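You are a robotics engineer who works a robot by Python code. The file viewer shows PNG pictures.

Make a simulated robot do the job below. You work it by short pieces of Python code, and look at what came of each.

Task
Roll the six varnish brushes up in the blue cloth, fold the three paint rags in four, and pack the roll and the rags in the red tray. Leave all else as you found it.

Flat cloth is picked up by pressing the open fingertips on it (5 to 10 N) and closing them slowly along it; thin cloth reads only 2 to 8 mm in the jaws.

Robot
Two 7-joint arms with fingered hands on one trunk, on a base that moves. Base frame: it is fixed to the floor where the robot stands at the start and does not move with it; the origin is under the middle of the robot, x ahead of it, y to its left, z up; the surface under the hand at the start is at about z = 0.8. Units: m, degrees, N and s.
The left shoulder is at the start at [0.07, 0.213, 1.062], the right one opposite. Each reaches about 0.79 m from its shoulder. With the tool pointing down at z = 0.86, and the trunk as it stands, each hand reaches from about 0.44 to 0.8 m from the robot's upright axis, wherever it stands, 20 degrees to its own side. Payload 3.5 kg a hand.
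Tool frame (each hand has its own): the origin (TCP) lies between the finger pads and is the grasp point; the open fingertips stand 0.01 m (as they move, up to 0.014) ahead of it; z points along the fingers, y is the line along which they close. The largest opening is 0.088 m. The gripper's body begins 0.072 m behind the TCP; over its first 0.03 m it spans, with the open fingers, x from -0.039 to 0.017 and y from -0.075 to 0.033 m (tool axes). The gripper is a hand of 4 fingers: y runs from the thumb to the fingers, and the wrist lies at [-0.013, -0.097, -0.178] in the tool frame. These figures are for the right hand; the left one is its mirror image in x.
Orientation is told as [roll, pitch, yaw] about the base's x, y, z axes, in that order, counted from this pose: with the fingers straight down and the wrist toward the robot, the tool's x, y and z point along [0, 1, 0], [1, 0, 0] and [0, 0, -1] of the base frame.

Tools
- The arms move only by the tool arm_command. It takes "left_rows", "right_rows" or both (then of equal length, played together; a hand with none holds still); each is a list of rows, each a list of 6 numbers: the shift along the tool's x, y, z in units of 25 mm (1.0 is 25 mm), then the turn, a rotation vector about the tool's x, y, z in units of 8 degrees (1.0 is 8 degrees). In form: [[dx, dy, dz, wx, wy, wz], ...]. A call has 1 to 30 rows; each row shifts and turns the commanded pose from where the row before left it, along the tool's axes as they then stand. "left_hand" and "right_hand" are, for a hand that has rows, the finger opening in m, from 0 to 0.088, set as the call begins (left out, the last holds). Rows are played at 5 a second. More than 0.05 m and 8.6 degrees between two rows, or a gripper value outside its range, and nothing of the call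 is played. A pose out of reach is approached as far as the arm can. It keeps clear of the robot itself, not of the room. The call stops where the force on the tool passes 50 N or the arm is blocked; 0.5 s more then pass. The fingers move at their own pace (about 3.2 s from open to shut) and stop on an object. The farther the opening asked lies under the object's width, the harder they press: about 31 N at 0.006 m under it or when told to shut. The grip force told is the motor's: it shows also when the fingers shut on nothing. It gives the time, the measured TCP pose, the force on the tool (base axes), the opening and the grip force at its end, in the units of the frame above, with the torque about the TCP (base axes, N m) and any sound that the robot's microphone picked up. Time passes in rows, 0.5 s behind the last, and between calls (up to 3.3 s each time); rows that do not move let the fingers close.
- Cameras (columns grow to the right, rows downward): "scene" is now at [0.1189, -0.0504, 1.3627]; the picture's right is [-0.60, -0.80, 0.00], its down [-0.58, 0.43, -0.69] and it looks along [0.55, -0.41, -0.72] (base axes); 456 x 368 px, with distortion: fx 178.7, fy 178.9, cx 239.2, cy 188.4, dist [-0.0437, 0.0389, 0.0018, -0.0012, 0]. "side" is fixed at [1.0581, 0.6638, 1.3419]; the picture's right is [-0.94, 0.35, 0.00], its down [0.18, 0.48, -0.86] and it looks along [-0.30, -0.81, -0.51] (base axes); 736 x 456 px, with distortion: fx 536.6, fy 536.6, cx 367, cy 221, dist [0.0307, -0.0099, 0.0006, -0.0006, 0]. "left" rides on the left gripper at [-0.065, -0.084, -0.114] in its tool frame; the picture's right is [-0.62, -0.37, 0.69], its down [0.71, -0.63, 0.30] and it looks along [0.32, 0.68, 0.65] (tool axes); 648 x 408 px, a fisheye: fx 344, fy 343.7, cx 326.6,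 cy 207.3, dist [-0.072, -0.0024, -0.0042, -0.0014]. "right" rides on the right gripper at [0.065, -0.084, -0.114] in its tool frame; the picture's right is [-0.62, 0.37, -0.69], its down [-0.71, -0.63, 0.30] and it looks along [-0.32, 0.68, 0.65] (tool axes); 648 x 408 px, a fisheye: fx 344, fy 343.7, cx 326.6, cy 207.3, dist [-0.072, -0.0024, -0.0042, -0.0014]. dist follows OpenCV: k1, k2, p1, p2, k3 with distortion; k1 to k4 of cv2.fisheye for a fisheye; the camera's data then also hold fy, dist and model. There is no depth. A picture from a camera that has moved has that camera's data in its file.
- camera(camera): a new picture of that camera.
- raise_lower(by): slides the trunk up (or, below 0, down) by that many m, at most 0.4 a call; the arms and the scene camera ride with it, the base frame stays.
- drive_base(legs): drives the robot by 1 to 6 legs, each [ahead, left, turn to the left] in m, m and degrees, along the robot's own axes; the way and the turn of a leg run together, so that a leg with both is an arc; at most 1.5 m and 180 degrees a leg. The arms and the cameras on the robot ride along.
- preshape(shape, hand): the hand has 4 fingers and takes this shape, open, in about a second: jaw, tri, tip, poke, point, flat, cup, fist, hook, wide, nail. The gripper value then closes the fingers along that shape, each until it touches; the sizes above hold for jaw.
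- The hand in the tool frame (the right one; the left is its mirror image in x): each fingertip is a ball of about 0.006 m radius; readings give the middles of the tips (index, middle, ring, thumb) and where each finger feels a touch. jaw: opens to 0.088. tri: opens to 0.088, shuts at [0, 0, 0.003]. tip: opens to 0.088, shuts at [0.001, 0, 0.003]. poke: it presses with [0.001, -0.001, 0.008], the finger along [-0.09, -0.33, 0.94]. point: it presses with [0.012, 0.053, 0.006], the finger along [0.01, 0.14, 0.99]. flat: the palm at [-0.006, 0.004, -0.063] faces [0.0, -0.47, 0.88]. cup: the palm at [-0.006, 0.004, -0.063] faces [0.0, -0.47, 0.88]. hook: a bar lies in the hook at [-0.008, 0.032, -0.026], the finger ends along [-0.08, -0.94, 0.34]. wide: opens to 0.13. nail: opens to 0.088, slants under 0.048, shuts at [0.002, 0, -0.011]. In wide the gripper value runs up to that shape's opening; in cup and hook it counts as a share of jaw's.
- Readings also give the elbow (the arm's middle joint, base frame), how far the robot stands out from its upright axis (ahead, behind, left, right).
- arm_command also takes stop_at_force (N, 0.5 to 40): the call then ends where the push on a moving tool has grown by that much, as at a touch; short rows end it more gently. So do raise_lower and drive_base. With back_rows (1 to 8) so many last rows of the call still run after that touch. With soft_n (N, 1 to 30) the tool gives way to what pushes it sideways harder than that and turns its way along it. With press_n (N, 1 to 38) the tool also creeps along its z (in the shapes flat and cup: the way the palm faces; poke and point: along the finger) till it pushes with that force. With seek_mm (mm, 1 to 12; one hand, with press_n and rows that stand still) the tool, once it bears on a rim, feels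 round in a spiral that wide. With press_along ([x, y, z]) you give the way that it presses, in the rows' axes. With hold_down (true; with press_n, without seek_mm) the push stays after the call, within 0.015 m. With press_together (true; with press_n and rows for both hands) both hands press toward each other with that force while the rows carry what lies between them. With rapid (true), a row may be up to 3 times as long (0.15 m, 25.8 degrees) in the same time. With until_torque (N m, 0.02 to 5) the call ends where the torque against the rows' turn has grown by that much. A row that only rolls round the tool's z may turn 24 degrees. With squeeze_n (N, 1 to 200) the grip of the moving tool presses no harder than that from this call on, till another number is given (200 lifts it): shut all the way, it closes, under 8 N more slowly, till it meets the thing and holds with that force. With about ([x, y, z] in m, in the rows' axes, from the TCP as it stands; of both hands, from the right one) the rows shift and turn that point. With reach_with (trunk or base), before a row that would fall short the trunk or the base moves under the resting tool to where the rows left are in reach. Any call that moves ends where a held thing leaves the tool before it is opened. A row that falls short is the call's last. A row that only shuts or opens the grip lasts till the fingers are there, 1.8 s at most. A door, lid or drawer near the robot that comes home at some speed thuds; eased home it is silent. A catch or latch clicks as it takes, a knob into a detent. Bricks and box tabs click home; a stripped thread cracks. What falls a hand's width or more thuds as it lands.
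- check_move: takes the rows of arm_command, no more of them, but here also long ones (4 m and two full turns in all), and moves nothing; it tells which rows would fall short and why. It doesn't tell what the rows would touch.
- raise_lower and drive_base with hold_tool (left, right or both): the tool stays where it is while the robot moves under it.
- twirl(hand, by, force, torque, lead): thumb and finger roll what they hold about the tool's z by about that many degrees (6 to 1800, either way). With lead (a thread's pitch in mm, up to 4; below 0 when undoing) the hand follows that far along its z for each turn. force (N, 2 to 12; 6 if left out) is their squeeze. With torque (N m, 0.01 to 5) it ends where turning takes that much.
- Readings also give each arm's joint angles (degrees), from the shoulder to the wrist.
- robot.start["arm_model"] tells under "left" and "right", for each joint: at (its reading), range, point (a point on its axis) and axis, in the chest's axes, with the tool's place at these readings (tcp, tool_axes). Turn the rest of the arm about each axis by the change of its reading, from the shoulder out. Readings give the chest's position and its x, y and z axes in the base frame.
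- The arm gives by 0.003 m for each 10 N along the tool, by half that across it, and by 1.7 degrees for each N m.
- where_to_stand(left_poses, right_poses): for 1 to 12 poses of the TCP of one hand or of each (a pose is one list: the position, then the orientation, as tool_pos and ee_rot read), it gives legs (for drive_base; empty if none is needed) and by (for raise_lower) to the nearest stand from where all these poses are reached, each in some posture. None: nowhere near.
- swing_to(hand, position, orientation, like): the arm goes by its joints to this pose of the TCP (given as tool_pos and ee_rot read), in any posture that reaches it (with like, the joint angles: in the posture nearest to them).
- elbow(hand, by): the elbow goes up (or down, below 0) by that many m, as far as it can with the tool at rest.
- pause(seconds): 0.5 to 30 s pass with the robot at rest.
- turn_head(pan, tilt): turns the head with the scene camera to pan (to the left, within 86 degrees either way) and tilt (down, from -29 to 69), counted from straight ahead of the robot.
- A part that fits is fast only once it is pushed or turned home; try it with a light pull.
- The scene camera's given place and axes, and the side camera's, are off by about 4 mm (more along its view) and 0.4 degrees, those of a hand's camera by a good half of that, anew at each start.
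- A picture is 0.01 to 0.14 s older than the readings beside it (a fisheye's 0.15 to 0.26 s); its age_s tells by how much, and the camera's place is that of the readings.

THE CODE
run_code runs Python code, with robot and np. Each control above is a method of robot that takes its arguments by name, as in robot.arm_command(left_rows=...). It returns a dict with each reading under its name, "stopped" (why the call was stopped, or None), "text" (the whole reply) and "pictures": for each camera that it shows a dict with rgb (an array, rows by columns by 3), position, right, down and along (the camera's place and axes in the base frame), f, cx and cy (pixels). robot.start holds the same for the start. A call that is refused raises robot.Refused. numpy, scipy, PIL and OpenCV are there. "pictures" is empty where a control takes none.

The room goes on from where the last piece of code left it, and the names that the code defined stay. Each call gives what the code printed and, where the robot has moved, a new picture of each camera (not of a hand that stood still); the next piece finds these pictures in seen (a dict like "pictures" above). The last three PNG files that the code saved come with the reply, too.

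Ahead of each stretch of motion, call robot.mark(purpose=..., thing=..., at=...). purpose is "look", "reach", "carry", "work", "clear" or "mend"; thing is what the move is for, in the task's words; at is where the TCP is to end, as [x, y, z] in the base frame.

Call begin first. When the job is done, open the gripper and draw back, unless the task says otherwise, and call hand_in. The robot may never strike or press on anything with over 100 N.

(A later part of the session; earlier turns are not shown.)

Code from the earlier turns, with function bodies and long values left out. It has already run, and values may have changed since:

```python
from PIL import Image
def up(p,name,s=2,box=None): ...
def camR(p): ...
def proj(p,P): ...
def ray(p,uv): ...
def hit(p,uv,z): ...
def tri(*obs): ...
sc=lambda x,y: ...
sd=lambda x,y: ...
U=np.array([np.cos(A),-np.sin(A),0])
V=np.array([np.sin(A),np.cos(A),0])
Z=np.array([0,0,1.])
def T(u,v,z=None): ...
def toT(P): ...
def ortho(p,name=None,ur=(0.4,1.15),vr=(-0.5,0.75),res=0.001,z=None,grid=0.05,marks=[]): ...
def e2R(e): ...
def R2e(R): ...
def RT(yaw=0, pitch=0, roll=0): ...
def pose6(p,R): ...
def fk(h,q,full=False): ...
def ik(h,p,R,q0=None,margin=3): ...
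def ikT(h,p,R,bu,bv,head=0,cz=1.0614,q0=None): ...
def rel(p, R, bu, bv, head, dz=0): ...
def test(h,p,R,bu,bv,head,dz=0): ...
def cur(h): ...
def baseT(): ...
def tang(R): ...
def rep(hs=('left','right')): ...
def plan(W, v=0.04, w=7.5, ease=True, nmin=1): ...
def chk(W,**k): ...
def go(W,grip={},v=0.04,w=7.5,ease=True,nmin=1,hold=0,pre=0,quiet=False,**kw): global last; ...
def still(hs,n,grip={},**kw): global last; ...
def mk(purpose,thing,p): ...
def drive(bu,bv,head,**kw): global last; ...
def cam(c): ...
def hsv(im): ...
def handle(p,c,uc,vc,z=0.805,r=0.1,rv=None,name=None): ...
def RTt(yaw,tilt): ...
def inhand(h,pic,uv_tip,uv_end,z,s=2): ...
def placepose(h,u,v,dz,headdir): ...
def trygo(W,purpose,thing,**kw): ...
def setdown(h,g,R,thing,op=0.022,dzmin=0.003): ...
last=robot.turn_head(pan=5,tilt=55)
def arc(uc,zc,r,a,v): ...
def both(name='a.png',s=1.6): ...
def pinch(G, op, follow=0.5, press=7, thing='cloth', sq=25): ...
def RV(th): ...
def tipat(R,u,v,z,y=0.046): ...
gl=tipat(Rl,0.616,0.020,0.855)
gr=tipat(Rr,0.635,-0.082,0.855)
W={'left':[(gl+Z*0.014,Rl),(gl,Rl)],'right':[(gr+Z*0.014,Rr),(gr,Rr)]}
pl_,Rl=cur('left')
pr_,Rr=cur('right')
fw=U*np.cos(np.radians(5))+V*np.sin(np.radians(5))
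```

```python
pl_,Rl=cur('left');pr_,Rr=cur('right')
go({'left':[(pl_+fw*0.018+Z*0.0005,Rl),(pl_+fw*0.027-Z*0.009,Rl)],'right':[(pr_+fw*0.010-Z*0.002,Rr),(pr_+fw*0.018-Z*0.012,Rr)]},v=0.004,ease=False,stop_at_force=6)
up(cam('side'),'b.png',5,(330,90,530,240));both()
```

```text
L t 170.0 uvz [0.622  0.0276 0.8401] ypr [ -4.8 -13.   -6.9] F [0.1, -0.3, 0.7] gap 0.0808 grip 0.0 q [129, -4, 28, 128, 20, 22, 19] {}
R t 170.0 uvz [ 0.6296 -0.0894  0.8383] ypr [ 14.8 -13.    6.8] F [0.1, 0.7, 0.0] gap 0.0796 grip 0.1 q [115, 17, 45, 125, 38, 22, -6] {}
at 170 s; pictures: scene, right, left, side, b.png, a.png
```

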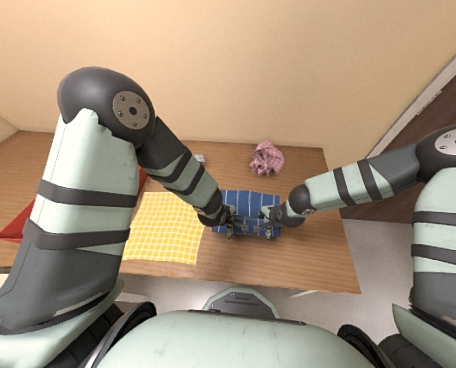

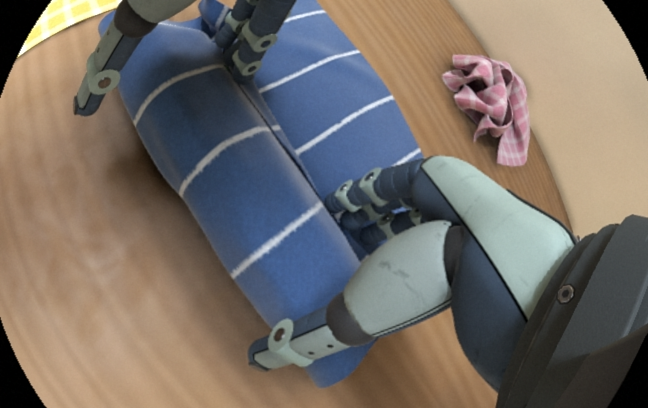

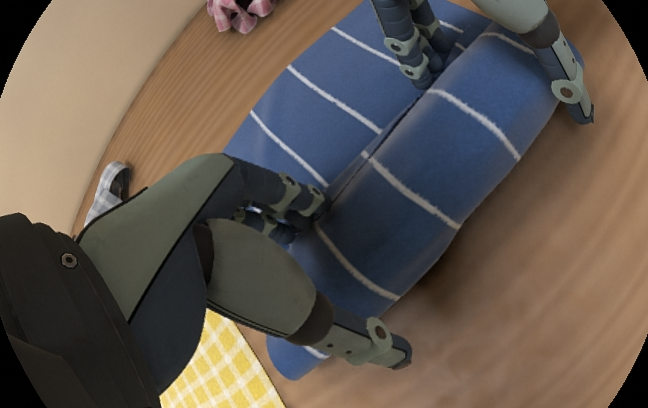

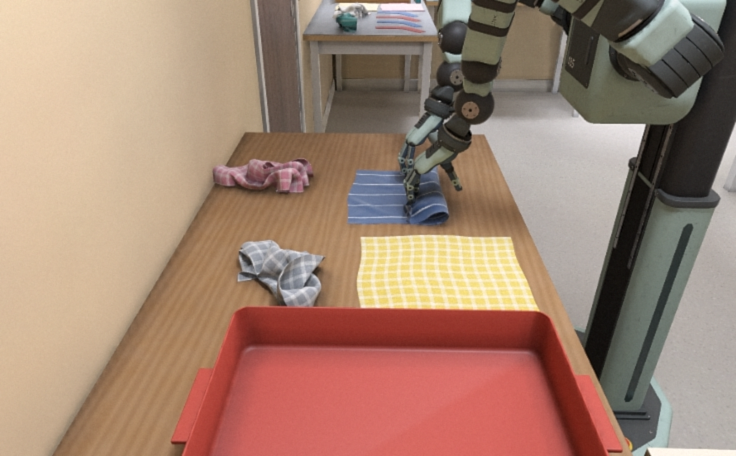

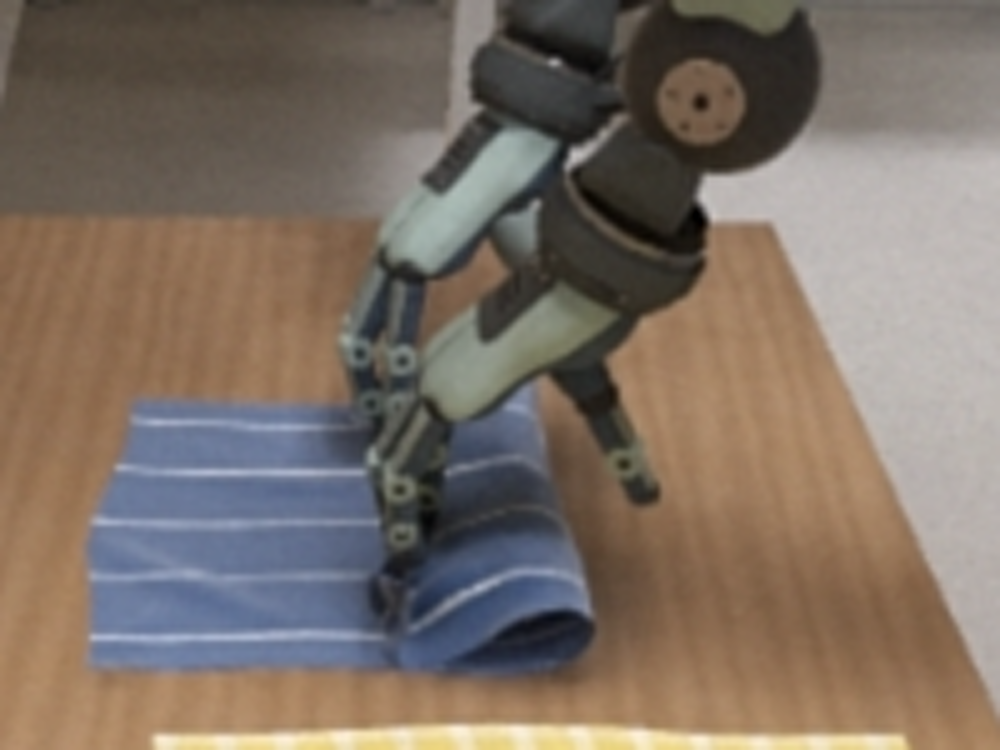

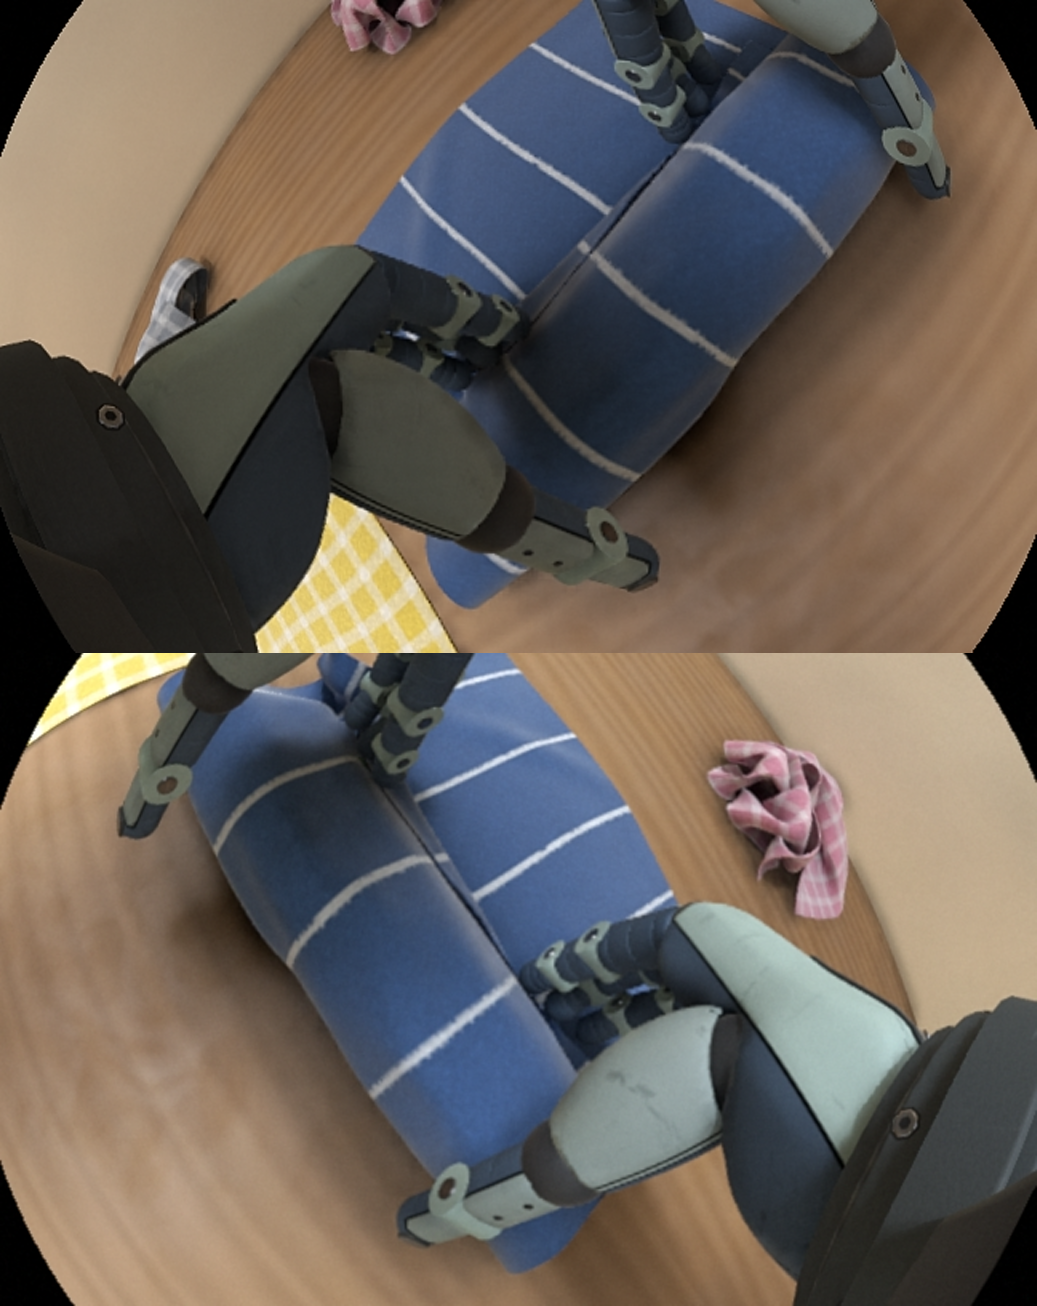

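```python
pl_,Rl=cur('left');pr_,Rr=cur('right')
tl=pl_+Rl[:,1]*0.046;tr=pr_+Rr[:,1]*0.046;print(toT(tl),toT(tr))
Rl2=RT(-4,8,-7);Rr2=RT(14,8,7)
tl=tl+fw*0.003-Z*0.004;tr=tr+fw*0.003-Z*0.002
W={'left':[(tl-Rl2[:,1]*0.046,Rl2)],'right':[(tr-Rr2[:,1]*0.046,Rr2)]}
if trygo(W,'work','blue cloth with the brushes: take hold',v=0.006,w=5,stop_at_force=6):
    pl_,Rl=cur('left');pr_,Rr=cur('right')
    go({'left':[(pl_+fw*0.008-Z*0.001,Rl)],'right':[(pr_+fw*0.008-Z*0.001,Rr)]},grip={'left':0.025,'right':0.025},nmin=5,hold=4,ease=False,squeeze_n=8)
    print(last['left_fingertips'],last['right_fingertips'])
    up(cam('side'),'b.png',5,(330,90,530,240));both()
```

```text
[0.6666 0.0238 0.8298] [ 0.6729 -0.0779  0.828 ]
L t 171.9 uvz [0.624  0.0277 0.8196] ypr [-3.8  7.9 -6.9] F [-0.3, 0.2, -0.1] gap 0.0804 grip 0.0 q [115, -17, 31, 133, 52, 55, 52] {}
R t 171.9 uvz [ 0.6314 -0.0889  0.8189] ypr [13.9  8.   7.1] F [0.2, 0.6, -0.2] gap 0.0796 grip 0.1 q [106, 18, 39, 132, 27, 60, -14] {}
L t 174.3 uvz [0.6319 0.0273 0.8224] ypr [-4.1  8.3 -7.1] F [-2.9, -1.0, 11.3] gap 0.0408 grip 8.0 q [112, -8, 35, 132, 54, 56, 43] {'left_touch': [[-0.0017, 0.0268, 0.0098], [0.0077, 0.0261, 0.0091], None, [0.0037, -0.0309, 0.0083]]}
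R t 174.3 uvz [ 0.6384 -0.0885  0.8192] ypr [13.9  8.   7.1] F [1.3, 0.6, 2.2] gap 0.0448 grip 5.1 q [106, 19, 39, 131, 26, 58, -15] {'right_touch': [None, None, None, [-0.0003, -0.0265, 0.0055]]}
[[-0.0052, 0.0251, 0.0029], [0.009, 0.027, 0.0026], [0.0233, 0.0202, 0.0004], [0.0005, -0.0296, 0.0024]] [[0.0049, 0.0301, 0.0031], [-0.0087, 0.0257, 0.0028], [-0.023, 0.0225, 0.0009], [0.0009, -0.0294, 0.0021]]
at 175 s; pictures: scene, right, left, side, b.png, a.png
```

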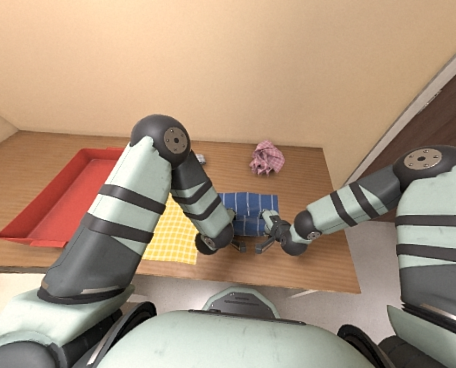

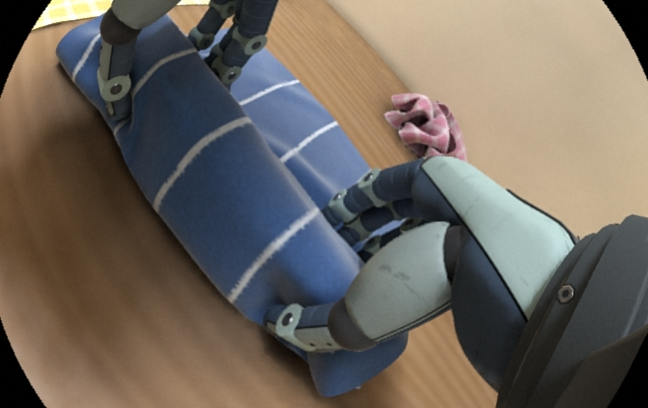

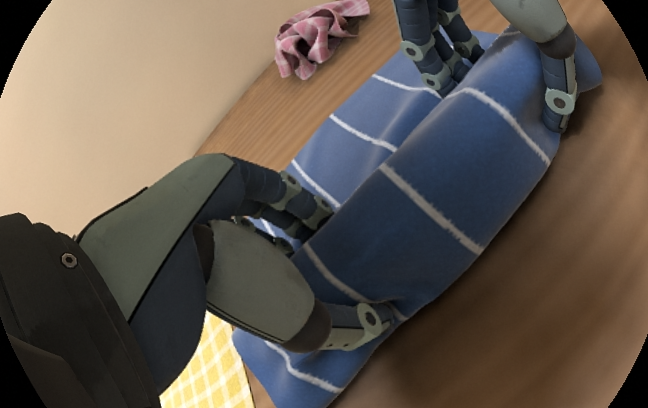

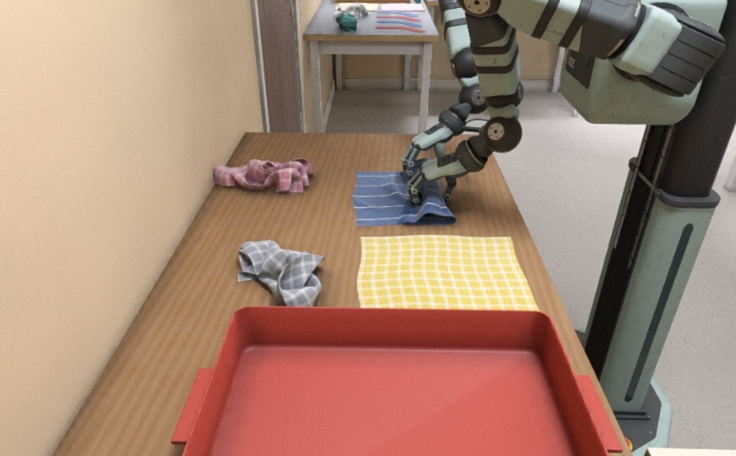

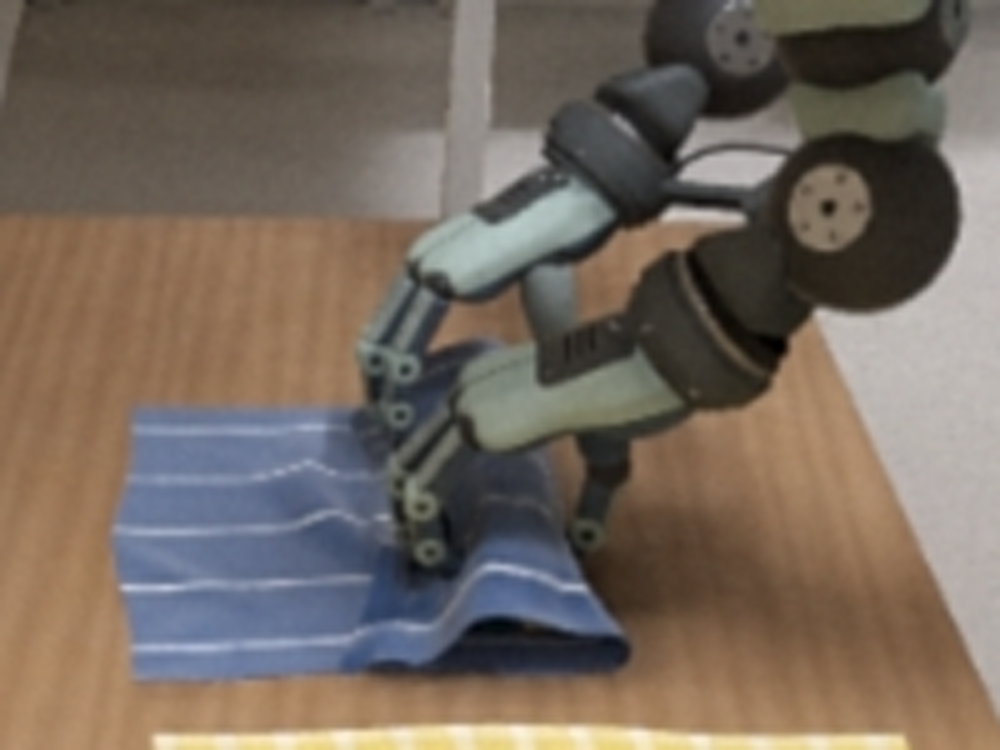

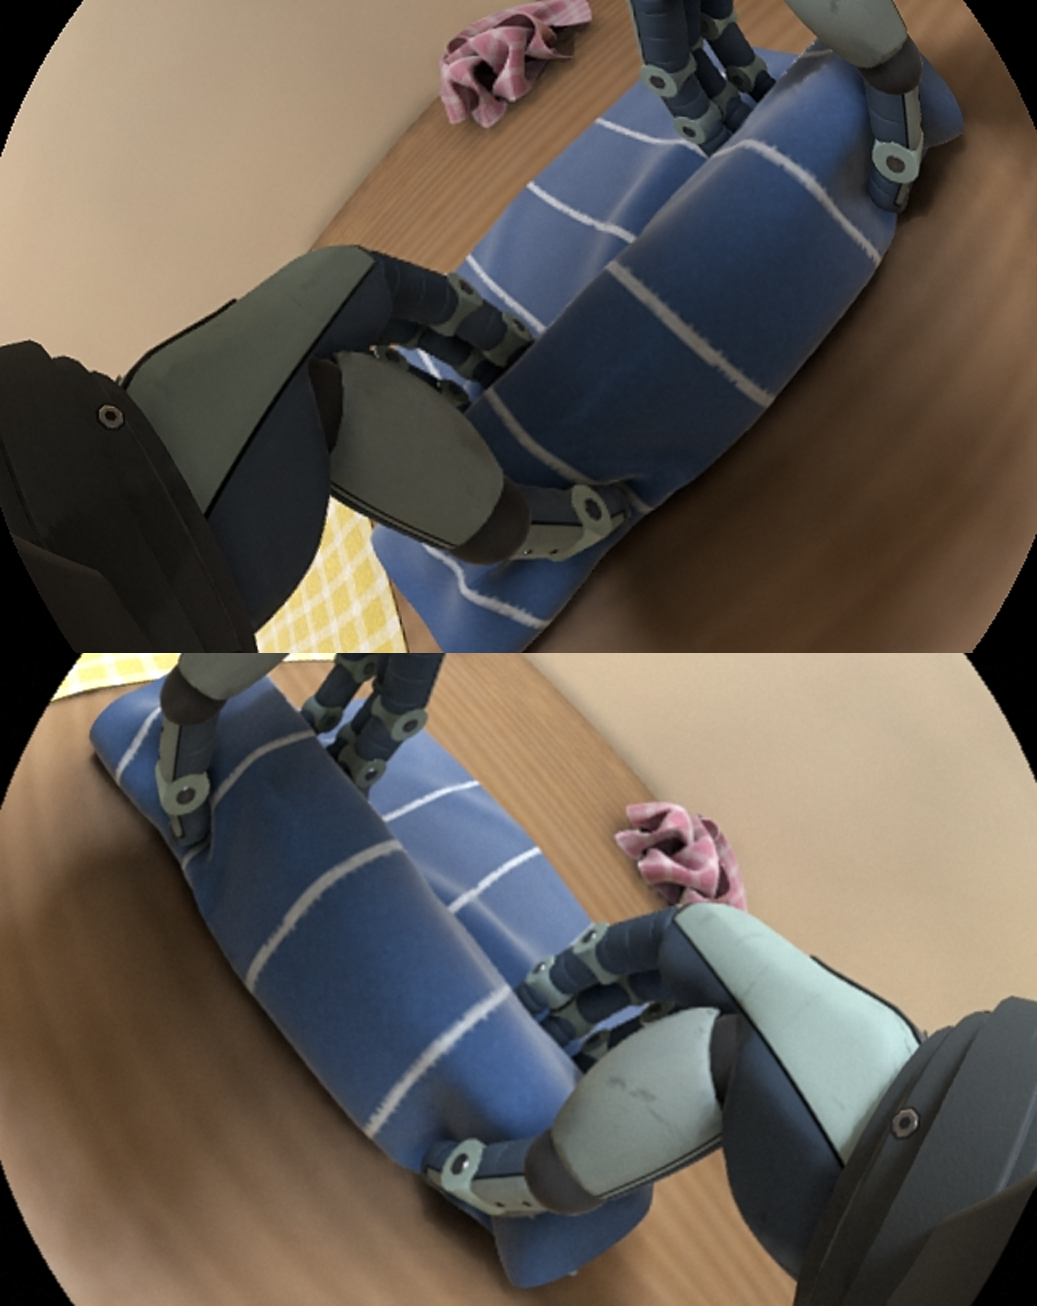

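```python
k=dict(ur=(0.55,0.83),vr=(-0.19,0.13),res=0.0005,z=0.803,grid=0.02)
Image.fromarray(np.vstack([np.hstack([ortho(seen['left'],**k),ortho(seen['right'],**k)]),np.hstack([ortho(seen['side'],**k),ortho(seen['scene'],**k)])])).save('a.png')
```

```text
at 175 s; pictures: a.png
```

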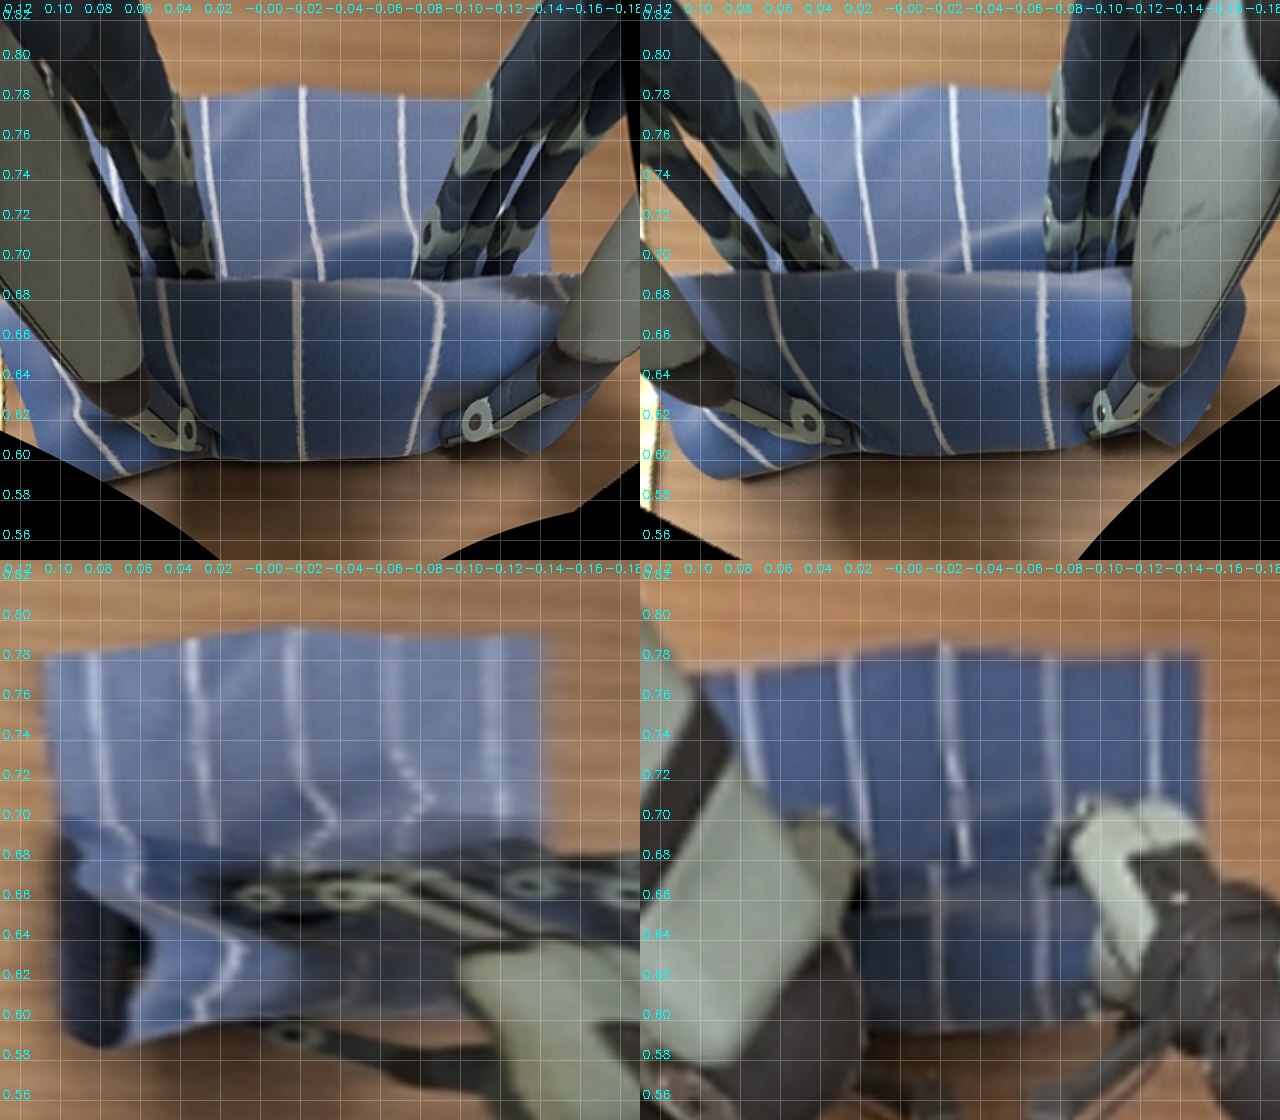

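```python
pl_,Rl=cur('left');pr_,Rr=cur('right')
Rl2=RT(-7,1.5,-7);Rr2=RT(10,1.5,7)
mk('mend','blue cloth with the brushes: take hold lower',T(0.633,0.028,0.8125))
go({'left':[(pl_+Z*0.006,Rl),(T(0.633,0.028,0.826),Rl2)],'right':[(pr_+Z*0.005,Rr),(T(0.636,-0.089,0.824),Rr2)]},grip={'left':0.088,'right':0.088},v=[0.003,0.002],w=1.5,ease=False,hold=2)
go({'left':[(T(0.633,0.028,0.8115),Rl2)],'right':[(T(0.636,-0.089,0.8125),Rr2)]},v=0.003,ease=False,stop_at_force=2.5)
up(cam('side'),'b.png',5,(330,90,530,240));both()
```

```text
L t 177.0 uvz [0.632  0.0287 0.822 ] ypr [-6.9  1.1 -7. ] F [-0.8, -0.3, -0.4] gap 0.0876 grip 0.1 q [116, 2, 34, 131, 36, 47, 19] {}
R t 177.0 uvz [ 0.6366 -0.088   0.8231] ypr [10.2  1.4  7.2] F [0.0, 0.6, -0.1] gap 0.0828 grip 0.0 q [109, 15, 43, 130, 40, 48, 1] {}
L t 178.2 uvz [0.6328 0.0282 0.811 ] ypr [-7.   1.1 -7. ] F [-0.5, 0.2, -0.4] gap 0.0876 grip 0.0 q [114, 1, 34, 129, 36, 48, 18] {}
R t 178.2 uvz [ 0.6361 -0.0891  0.8125] ypr [10.2  1.3  6.8] F [-0.2, 0.5, 0.1] gap 0.0828 grip 0.1 q [107, 15, 42, 129, 39, 49, 0] {}
at 178 s; pictures: scene, right, left, side, b.png, a.png
```

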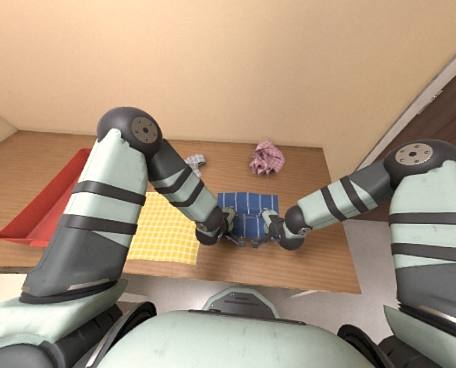

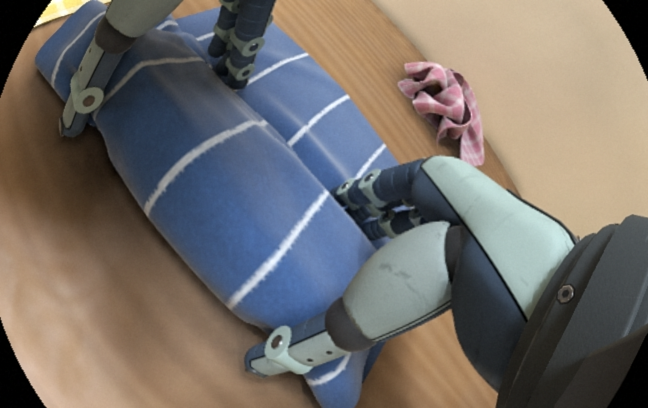

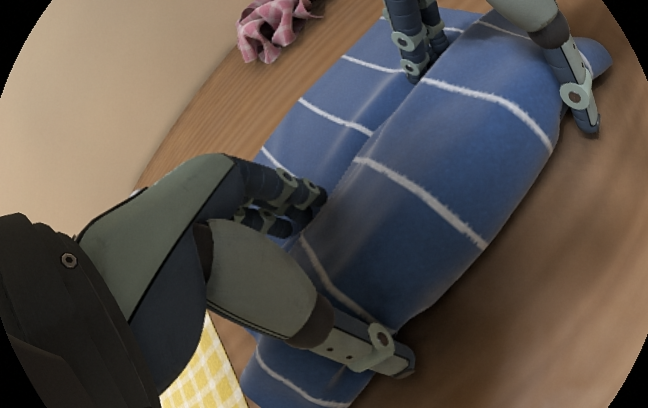

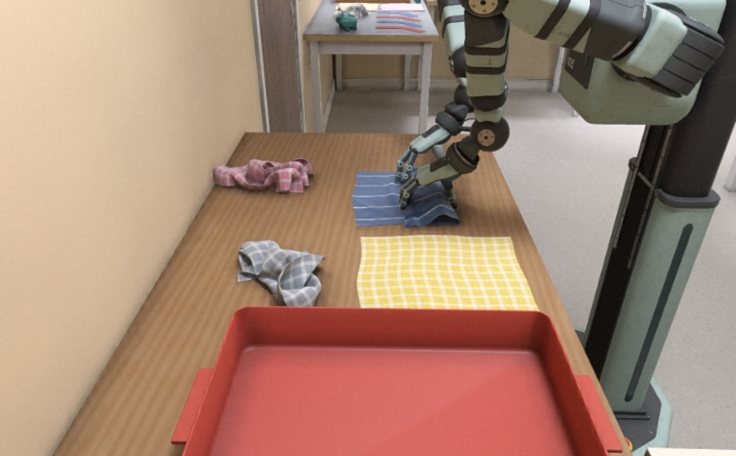

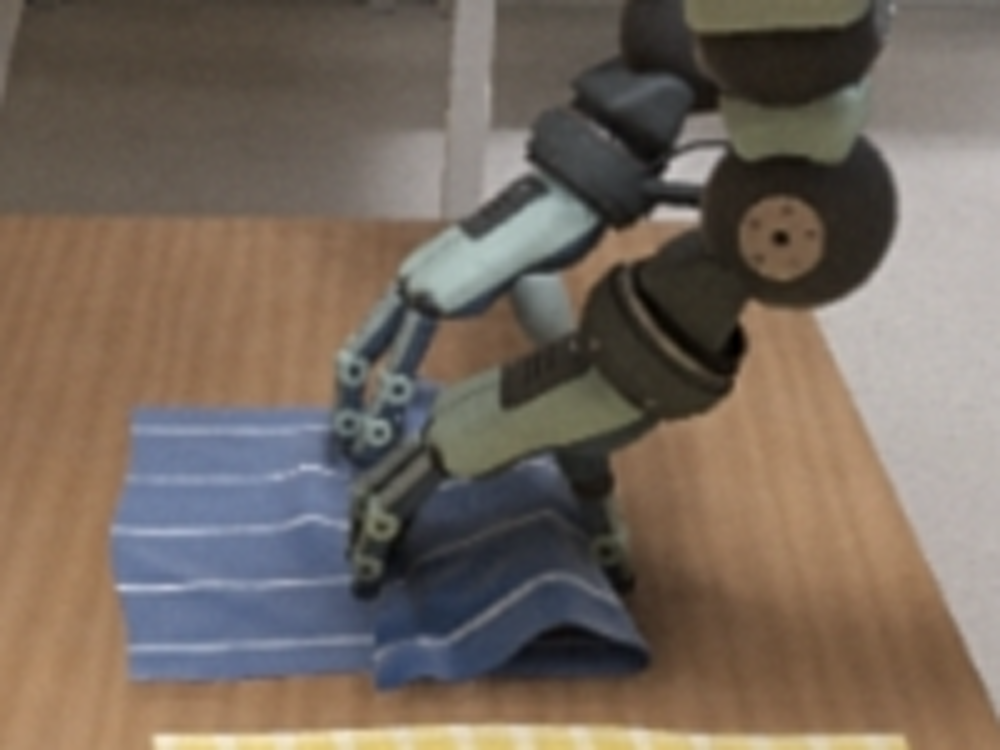

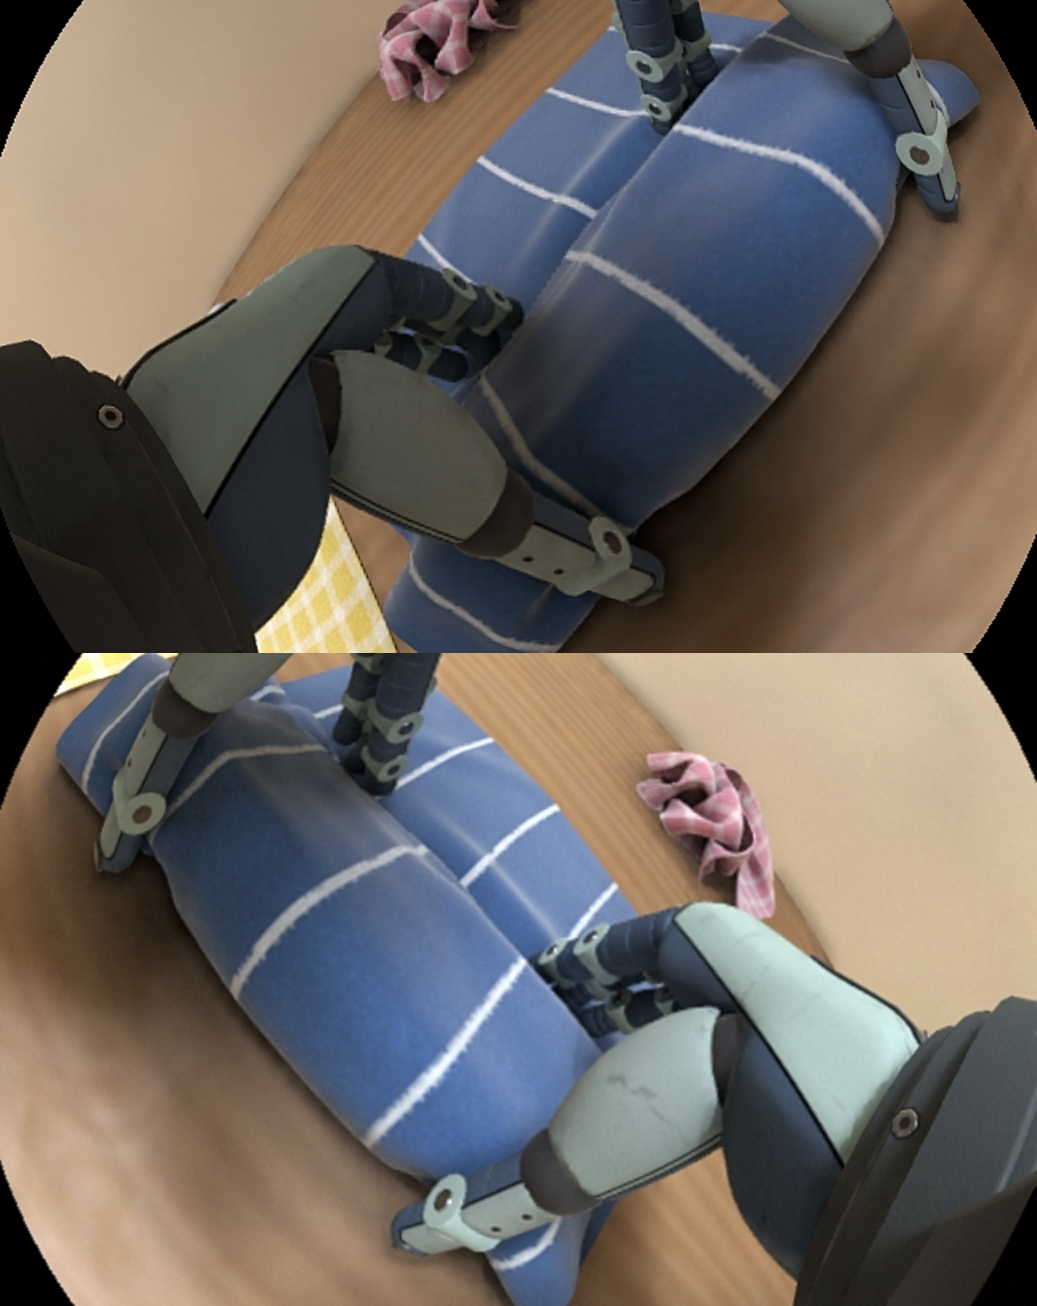

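```python
pl_,Rl=cur('left');pr_,Rr=cur('right')
mk('work','blue cloth with the brushes: roll',pl_)
go({'left':[(pl_-Z*0.0005,Rl)],'right':[(pr_-Z*0.001,Rr)]},grip={'left':0.02,'right':0.02},nmin=3,hold=8,ease=False,squeeze_n=12)
print(last['left_fingertips'],last['right_fingertips'])
up(cam('side'),'b.png',5,(330,90,530,240));both()
```

```text
L t 181.8 uvz [0.6329 0.0285 0.811 ] ypr [-6.9  1.5 -6.9] F [0.1, 1.1, 1.2] gap 0.0516 grip 11.6 q [114, 1, 34, 129, 36, 49, 18] {'left_touch': [[-0.0049, 0.025, 0.0044], [0.0091, 0.024, 0.0046], [0.0223, 0.0217, 0.0005], [0.0002, -0.0324, 0.0012]]}
R t 181.8 uvz [ 0.6361 -0.0896  0.8112] ypr [10.2  1.5  6.7] F [-1.0, -0.6, 0.0] gap 0.0448 grip 12.2 q [107, 15, 42, 128, 39, 50, 0] {'right_touch': [[0.0047, 0.0267, 0.004], [-0.0096, 0.0219, 0.0033], [-0.0226, 0.0192, 0.0013], [-0.0001, -0.0259, -0.0065]]}
[[-0.0051, 0.0305, 0.0038], [0.0096, 0.0293, 0.0029], [0.0241, 0.0265, 0.0011], [-0.0012, -0.0365, 0.0024]] [[0.0048, 0.0305, 0.0033], [-0.0096, 0.0292, 0.0027], [-0.0241, 0.0242, 0.0001], [0.0006, -0.0278, 0.0025]]
at 183 s; pictures: scene, right, left, side, b.png, a.png
```

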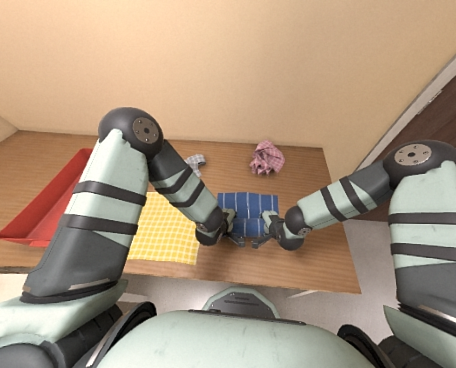

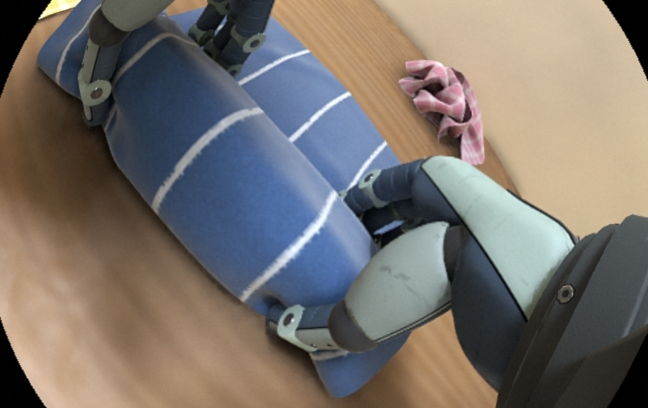

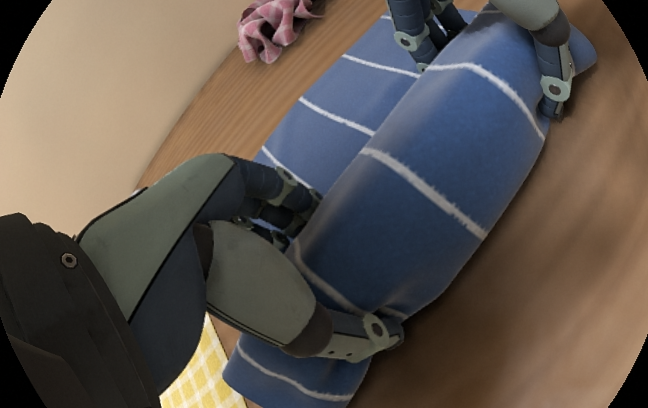

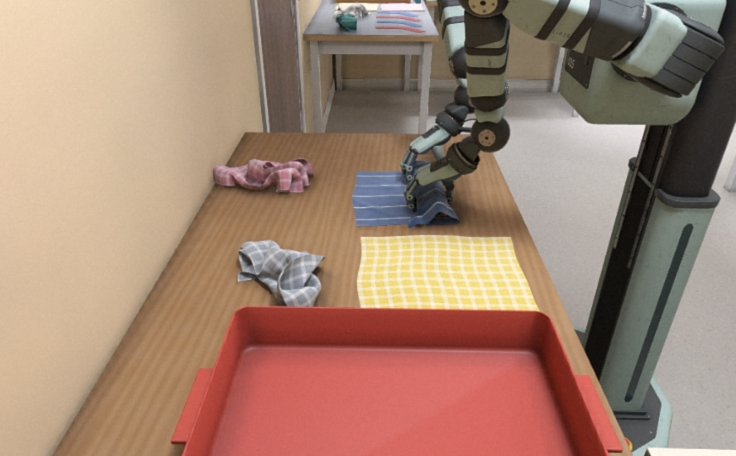

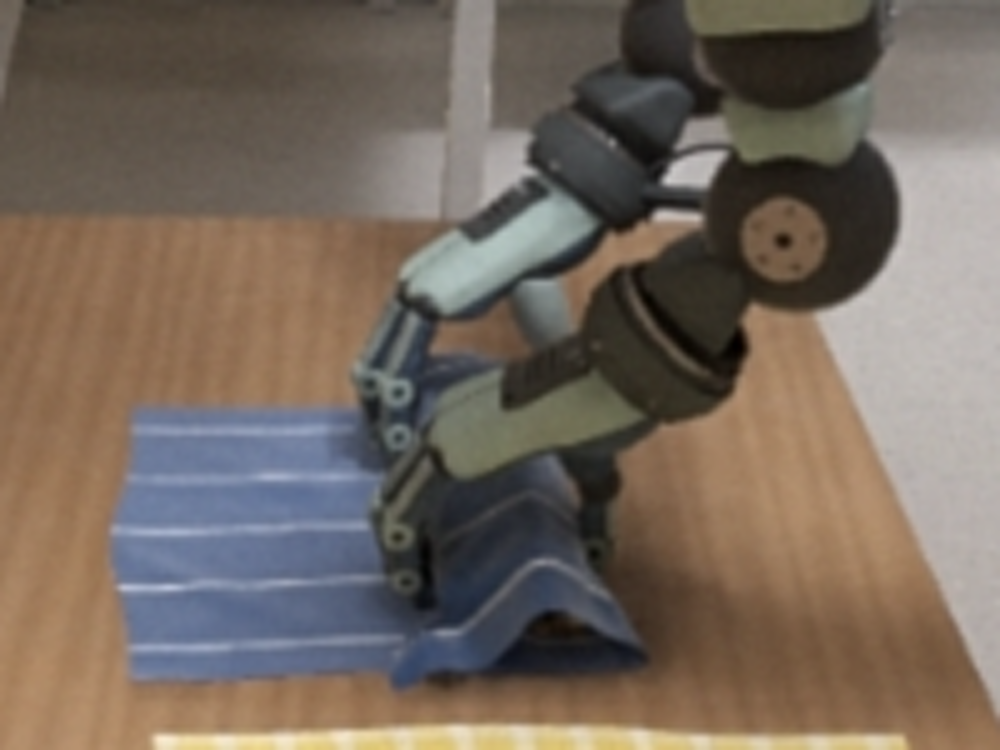

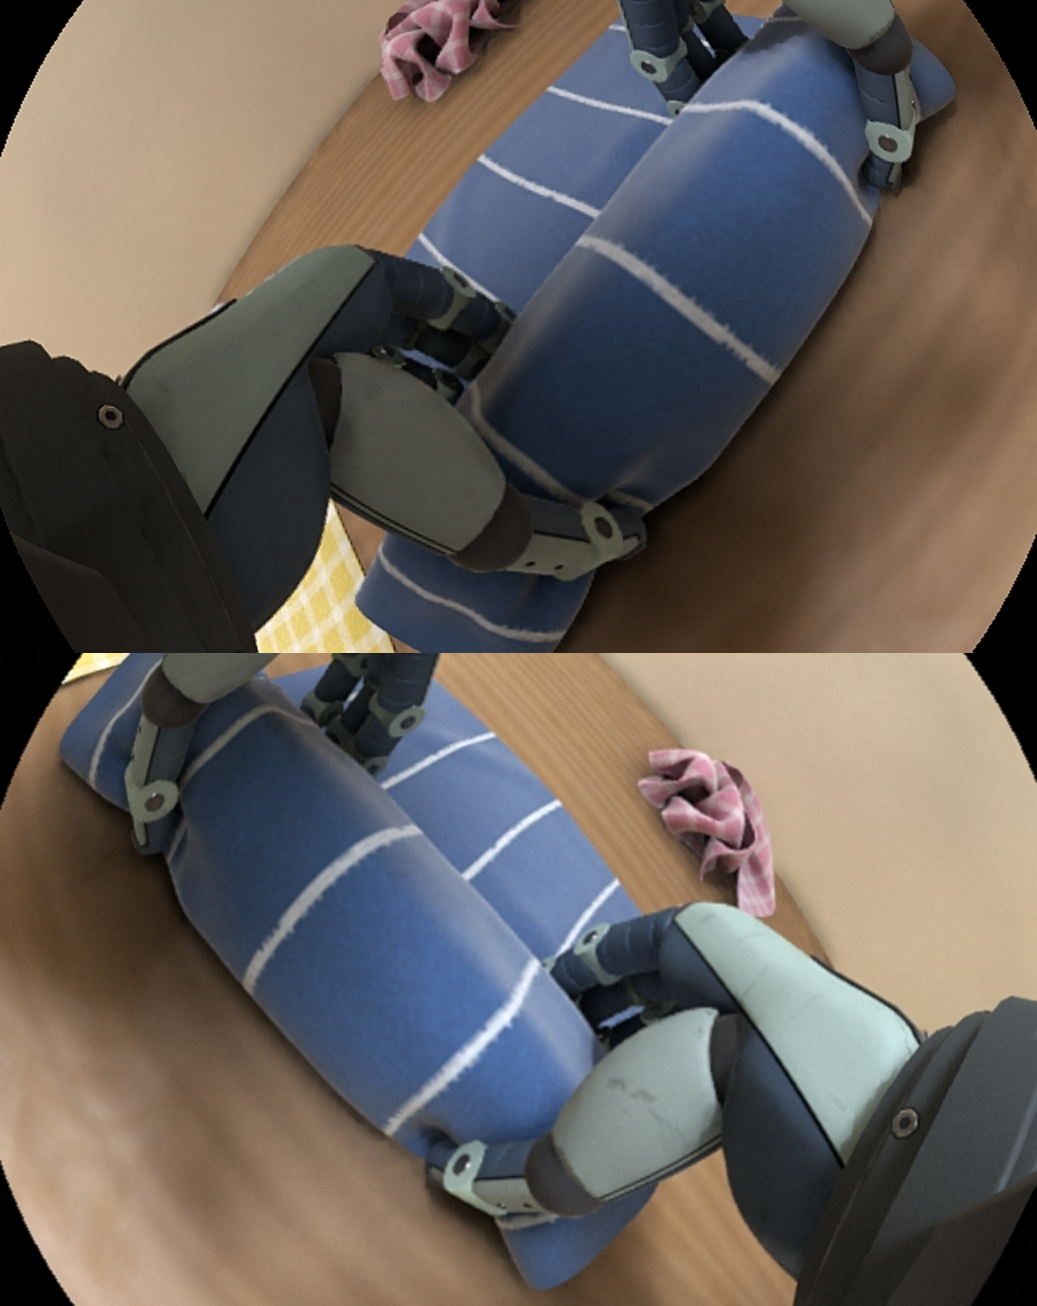

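```python
def stroke(hs,piv,ang,du,dz,n=4):
    W={}
    for h in hs:
        p,R=cur(h);W[h]=[]
        for i in range(1,n+1):
            s=i/n;Q=RV(ang*s)
            W[h].append((piv+Q@(p-piv)+U*du*s+Z*dz*min(1,1.5*s),Q@R))
    return W
W=stroke(['left','right'],T(0.664,0,0.808),64,-0.008,0.006)
print([toT(w[-1][0]) for w in W.values()])
if trygo(W,'work','blue cloth with the brushes: roll',v=0.01,w=5):
    up(cam('side'),'b.png',5,(330,90,530,240));both()
```

```text
[array([0.6451, 0.0285, 0.8433]), array([ 0.6466, -0.0896,  0.8405])]
L t 189.6 uvz [0.6457 0.029  0.843 ] ypr [-14.6 -61.6 -19.9] F [0.6, 2.9, -2.8] gap 0.0516 grip 12.5 q [108, 4, 33, 80, 28, -52, -4] {'left_touch': [[-0.0053, 0.026, 0.0031], [0.0088, 0.0244, 0.0036], [0.023, 0.0224, 0.0014], [0.0003, -0.0335, 0.0016]]}
R t 189.6 uvz [ 0.6475 -0.0886  0.8404] ypr [ 21.  -60.6  25.7] F [-1.6, -1.8, -0.7] gap 0.0448 grip 12.1 q [103, 8, 43, 76, 43, -50, -17] {'right_touch': [[0.005, 0.0264, 0.0038], [-0.0094, 0.0232, 0.0033], [-0.0228, 0.019, 0.0017], [-0.0002, -0.0263, -0.0067]]}
at 190 s; pictures: scene, right, left, side, b.png, a.png
```

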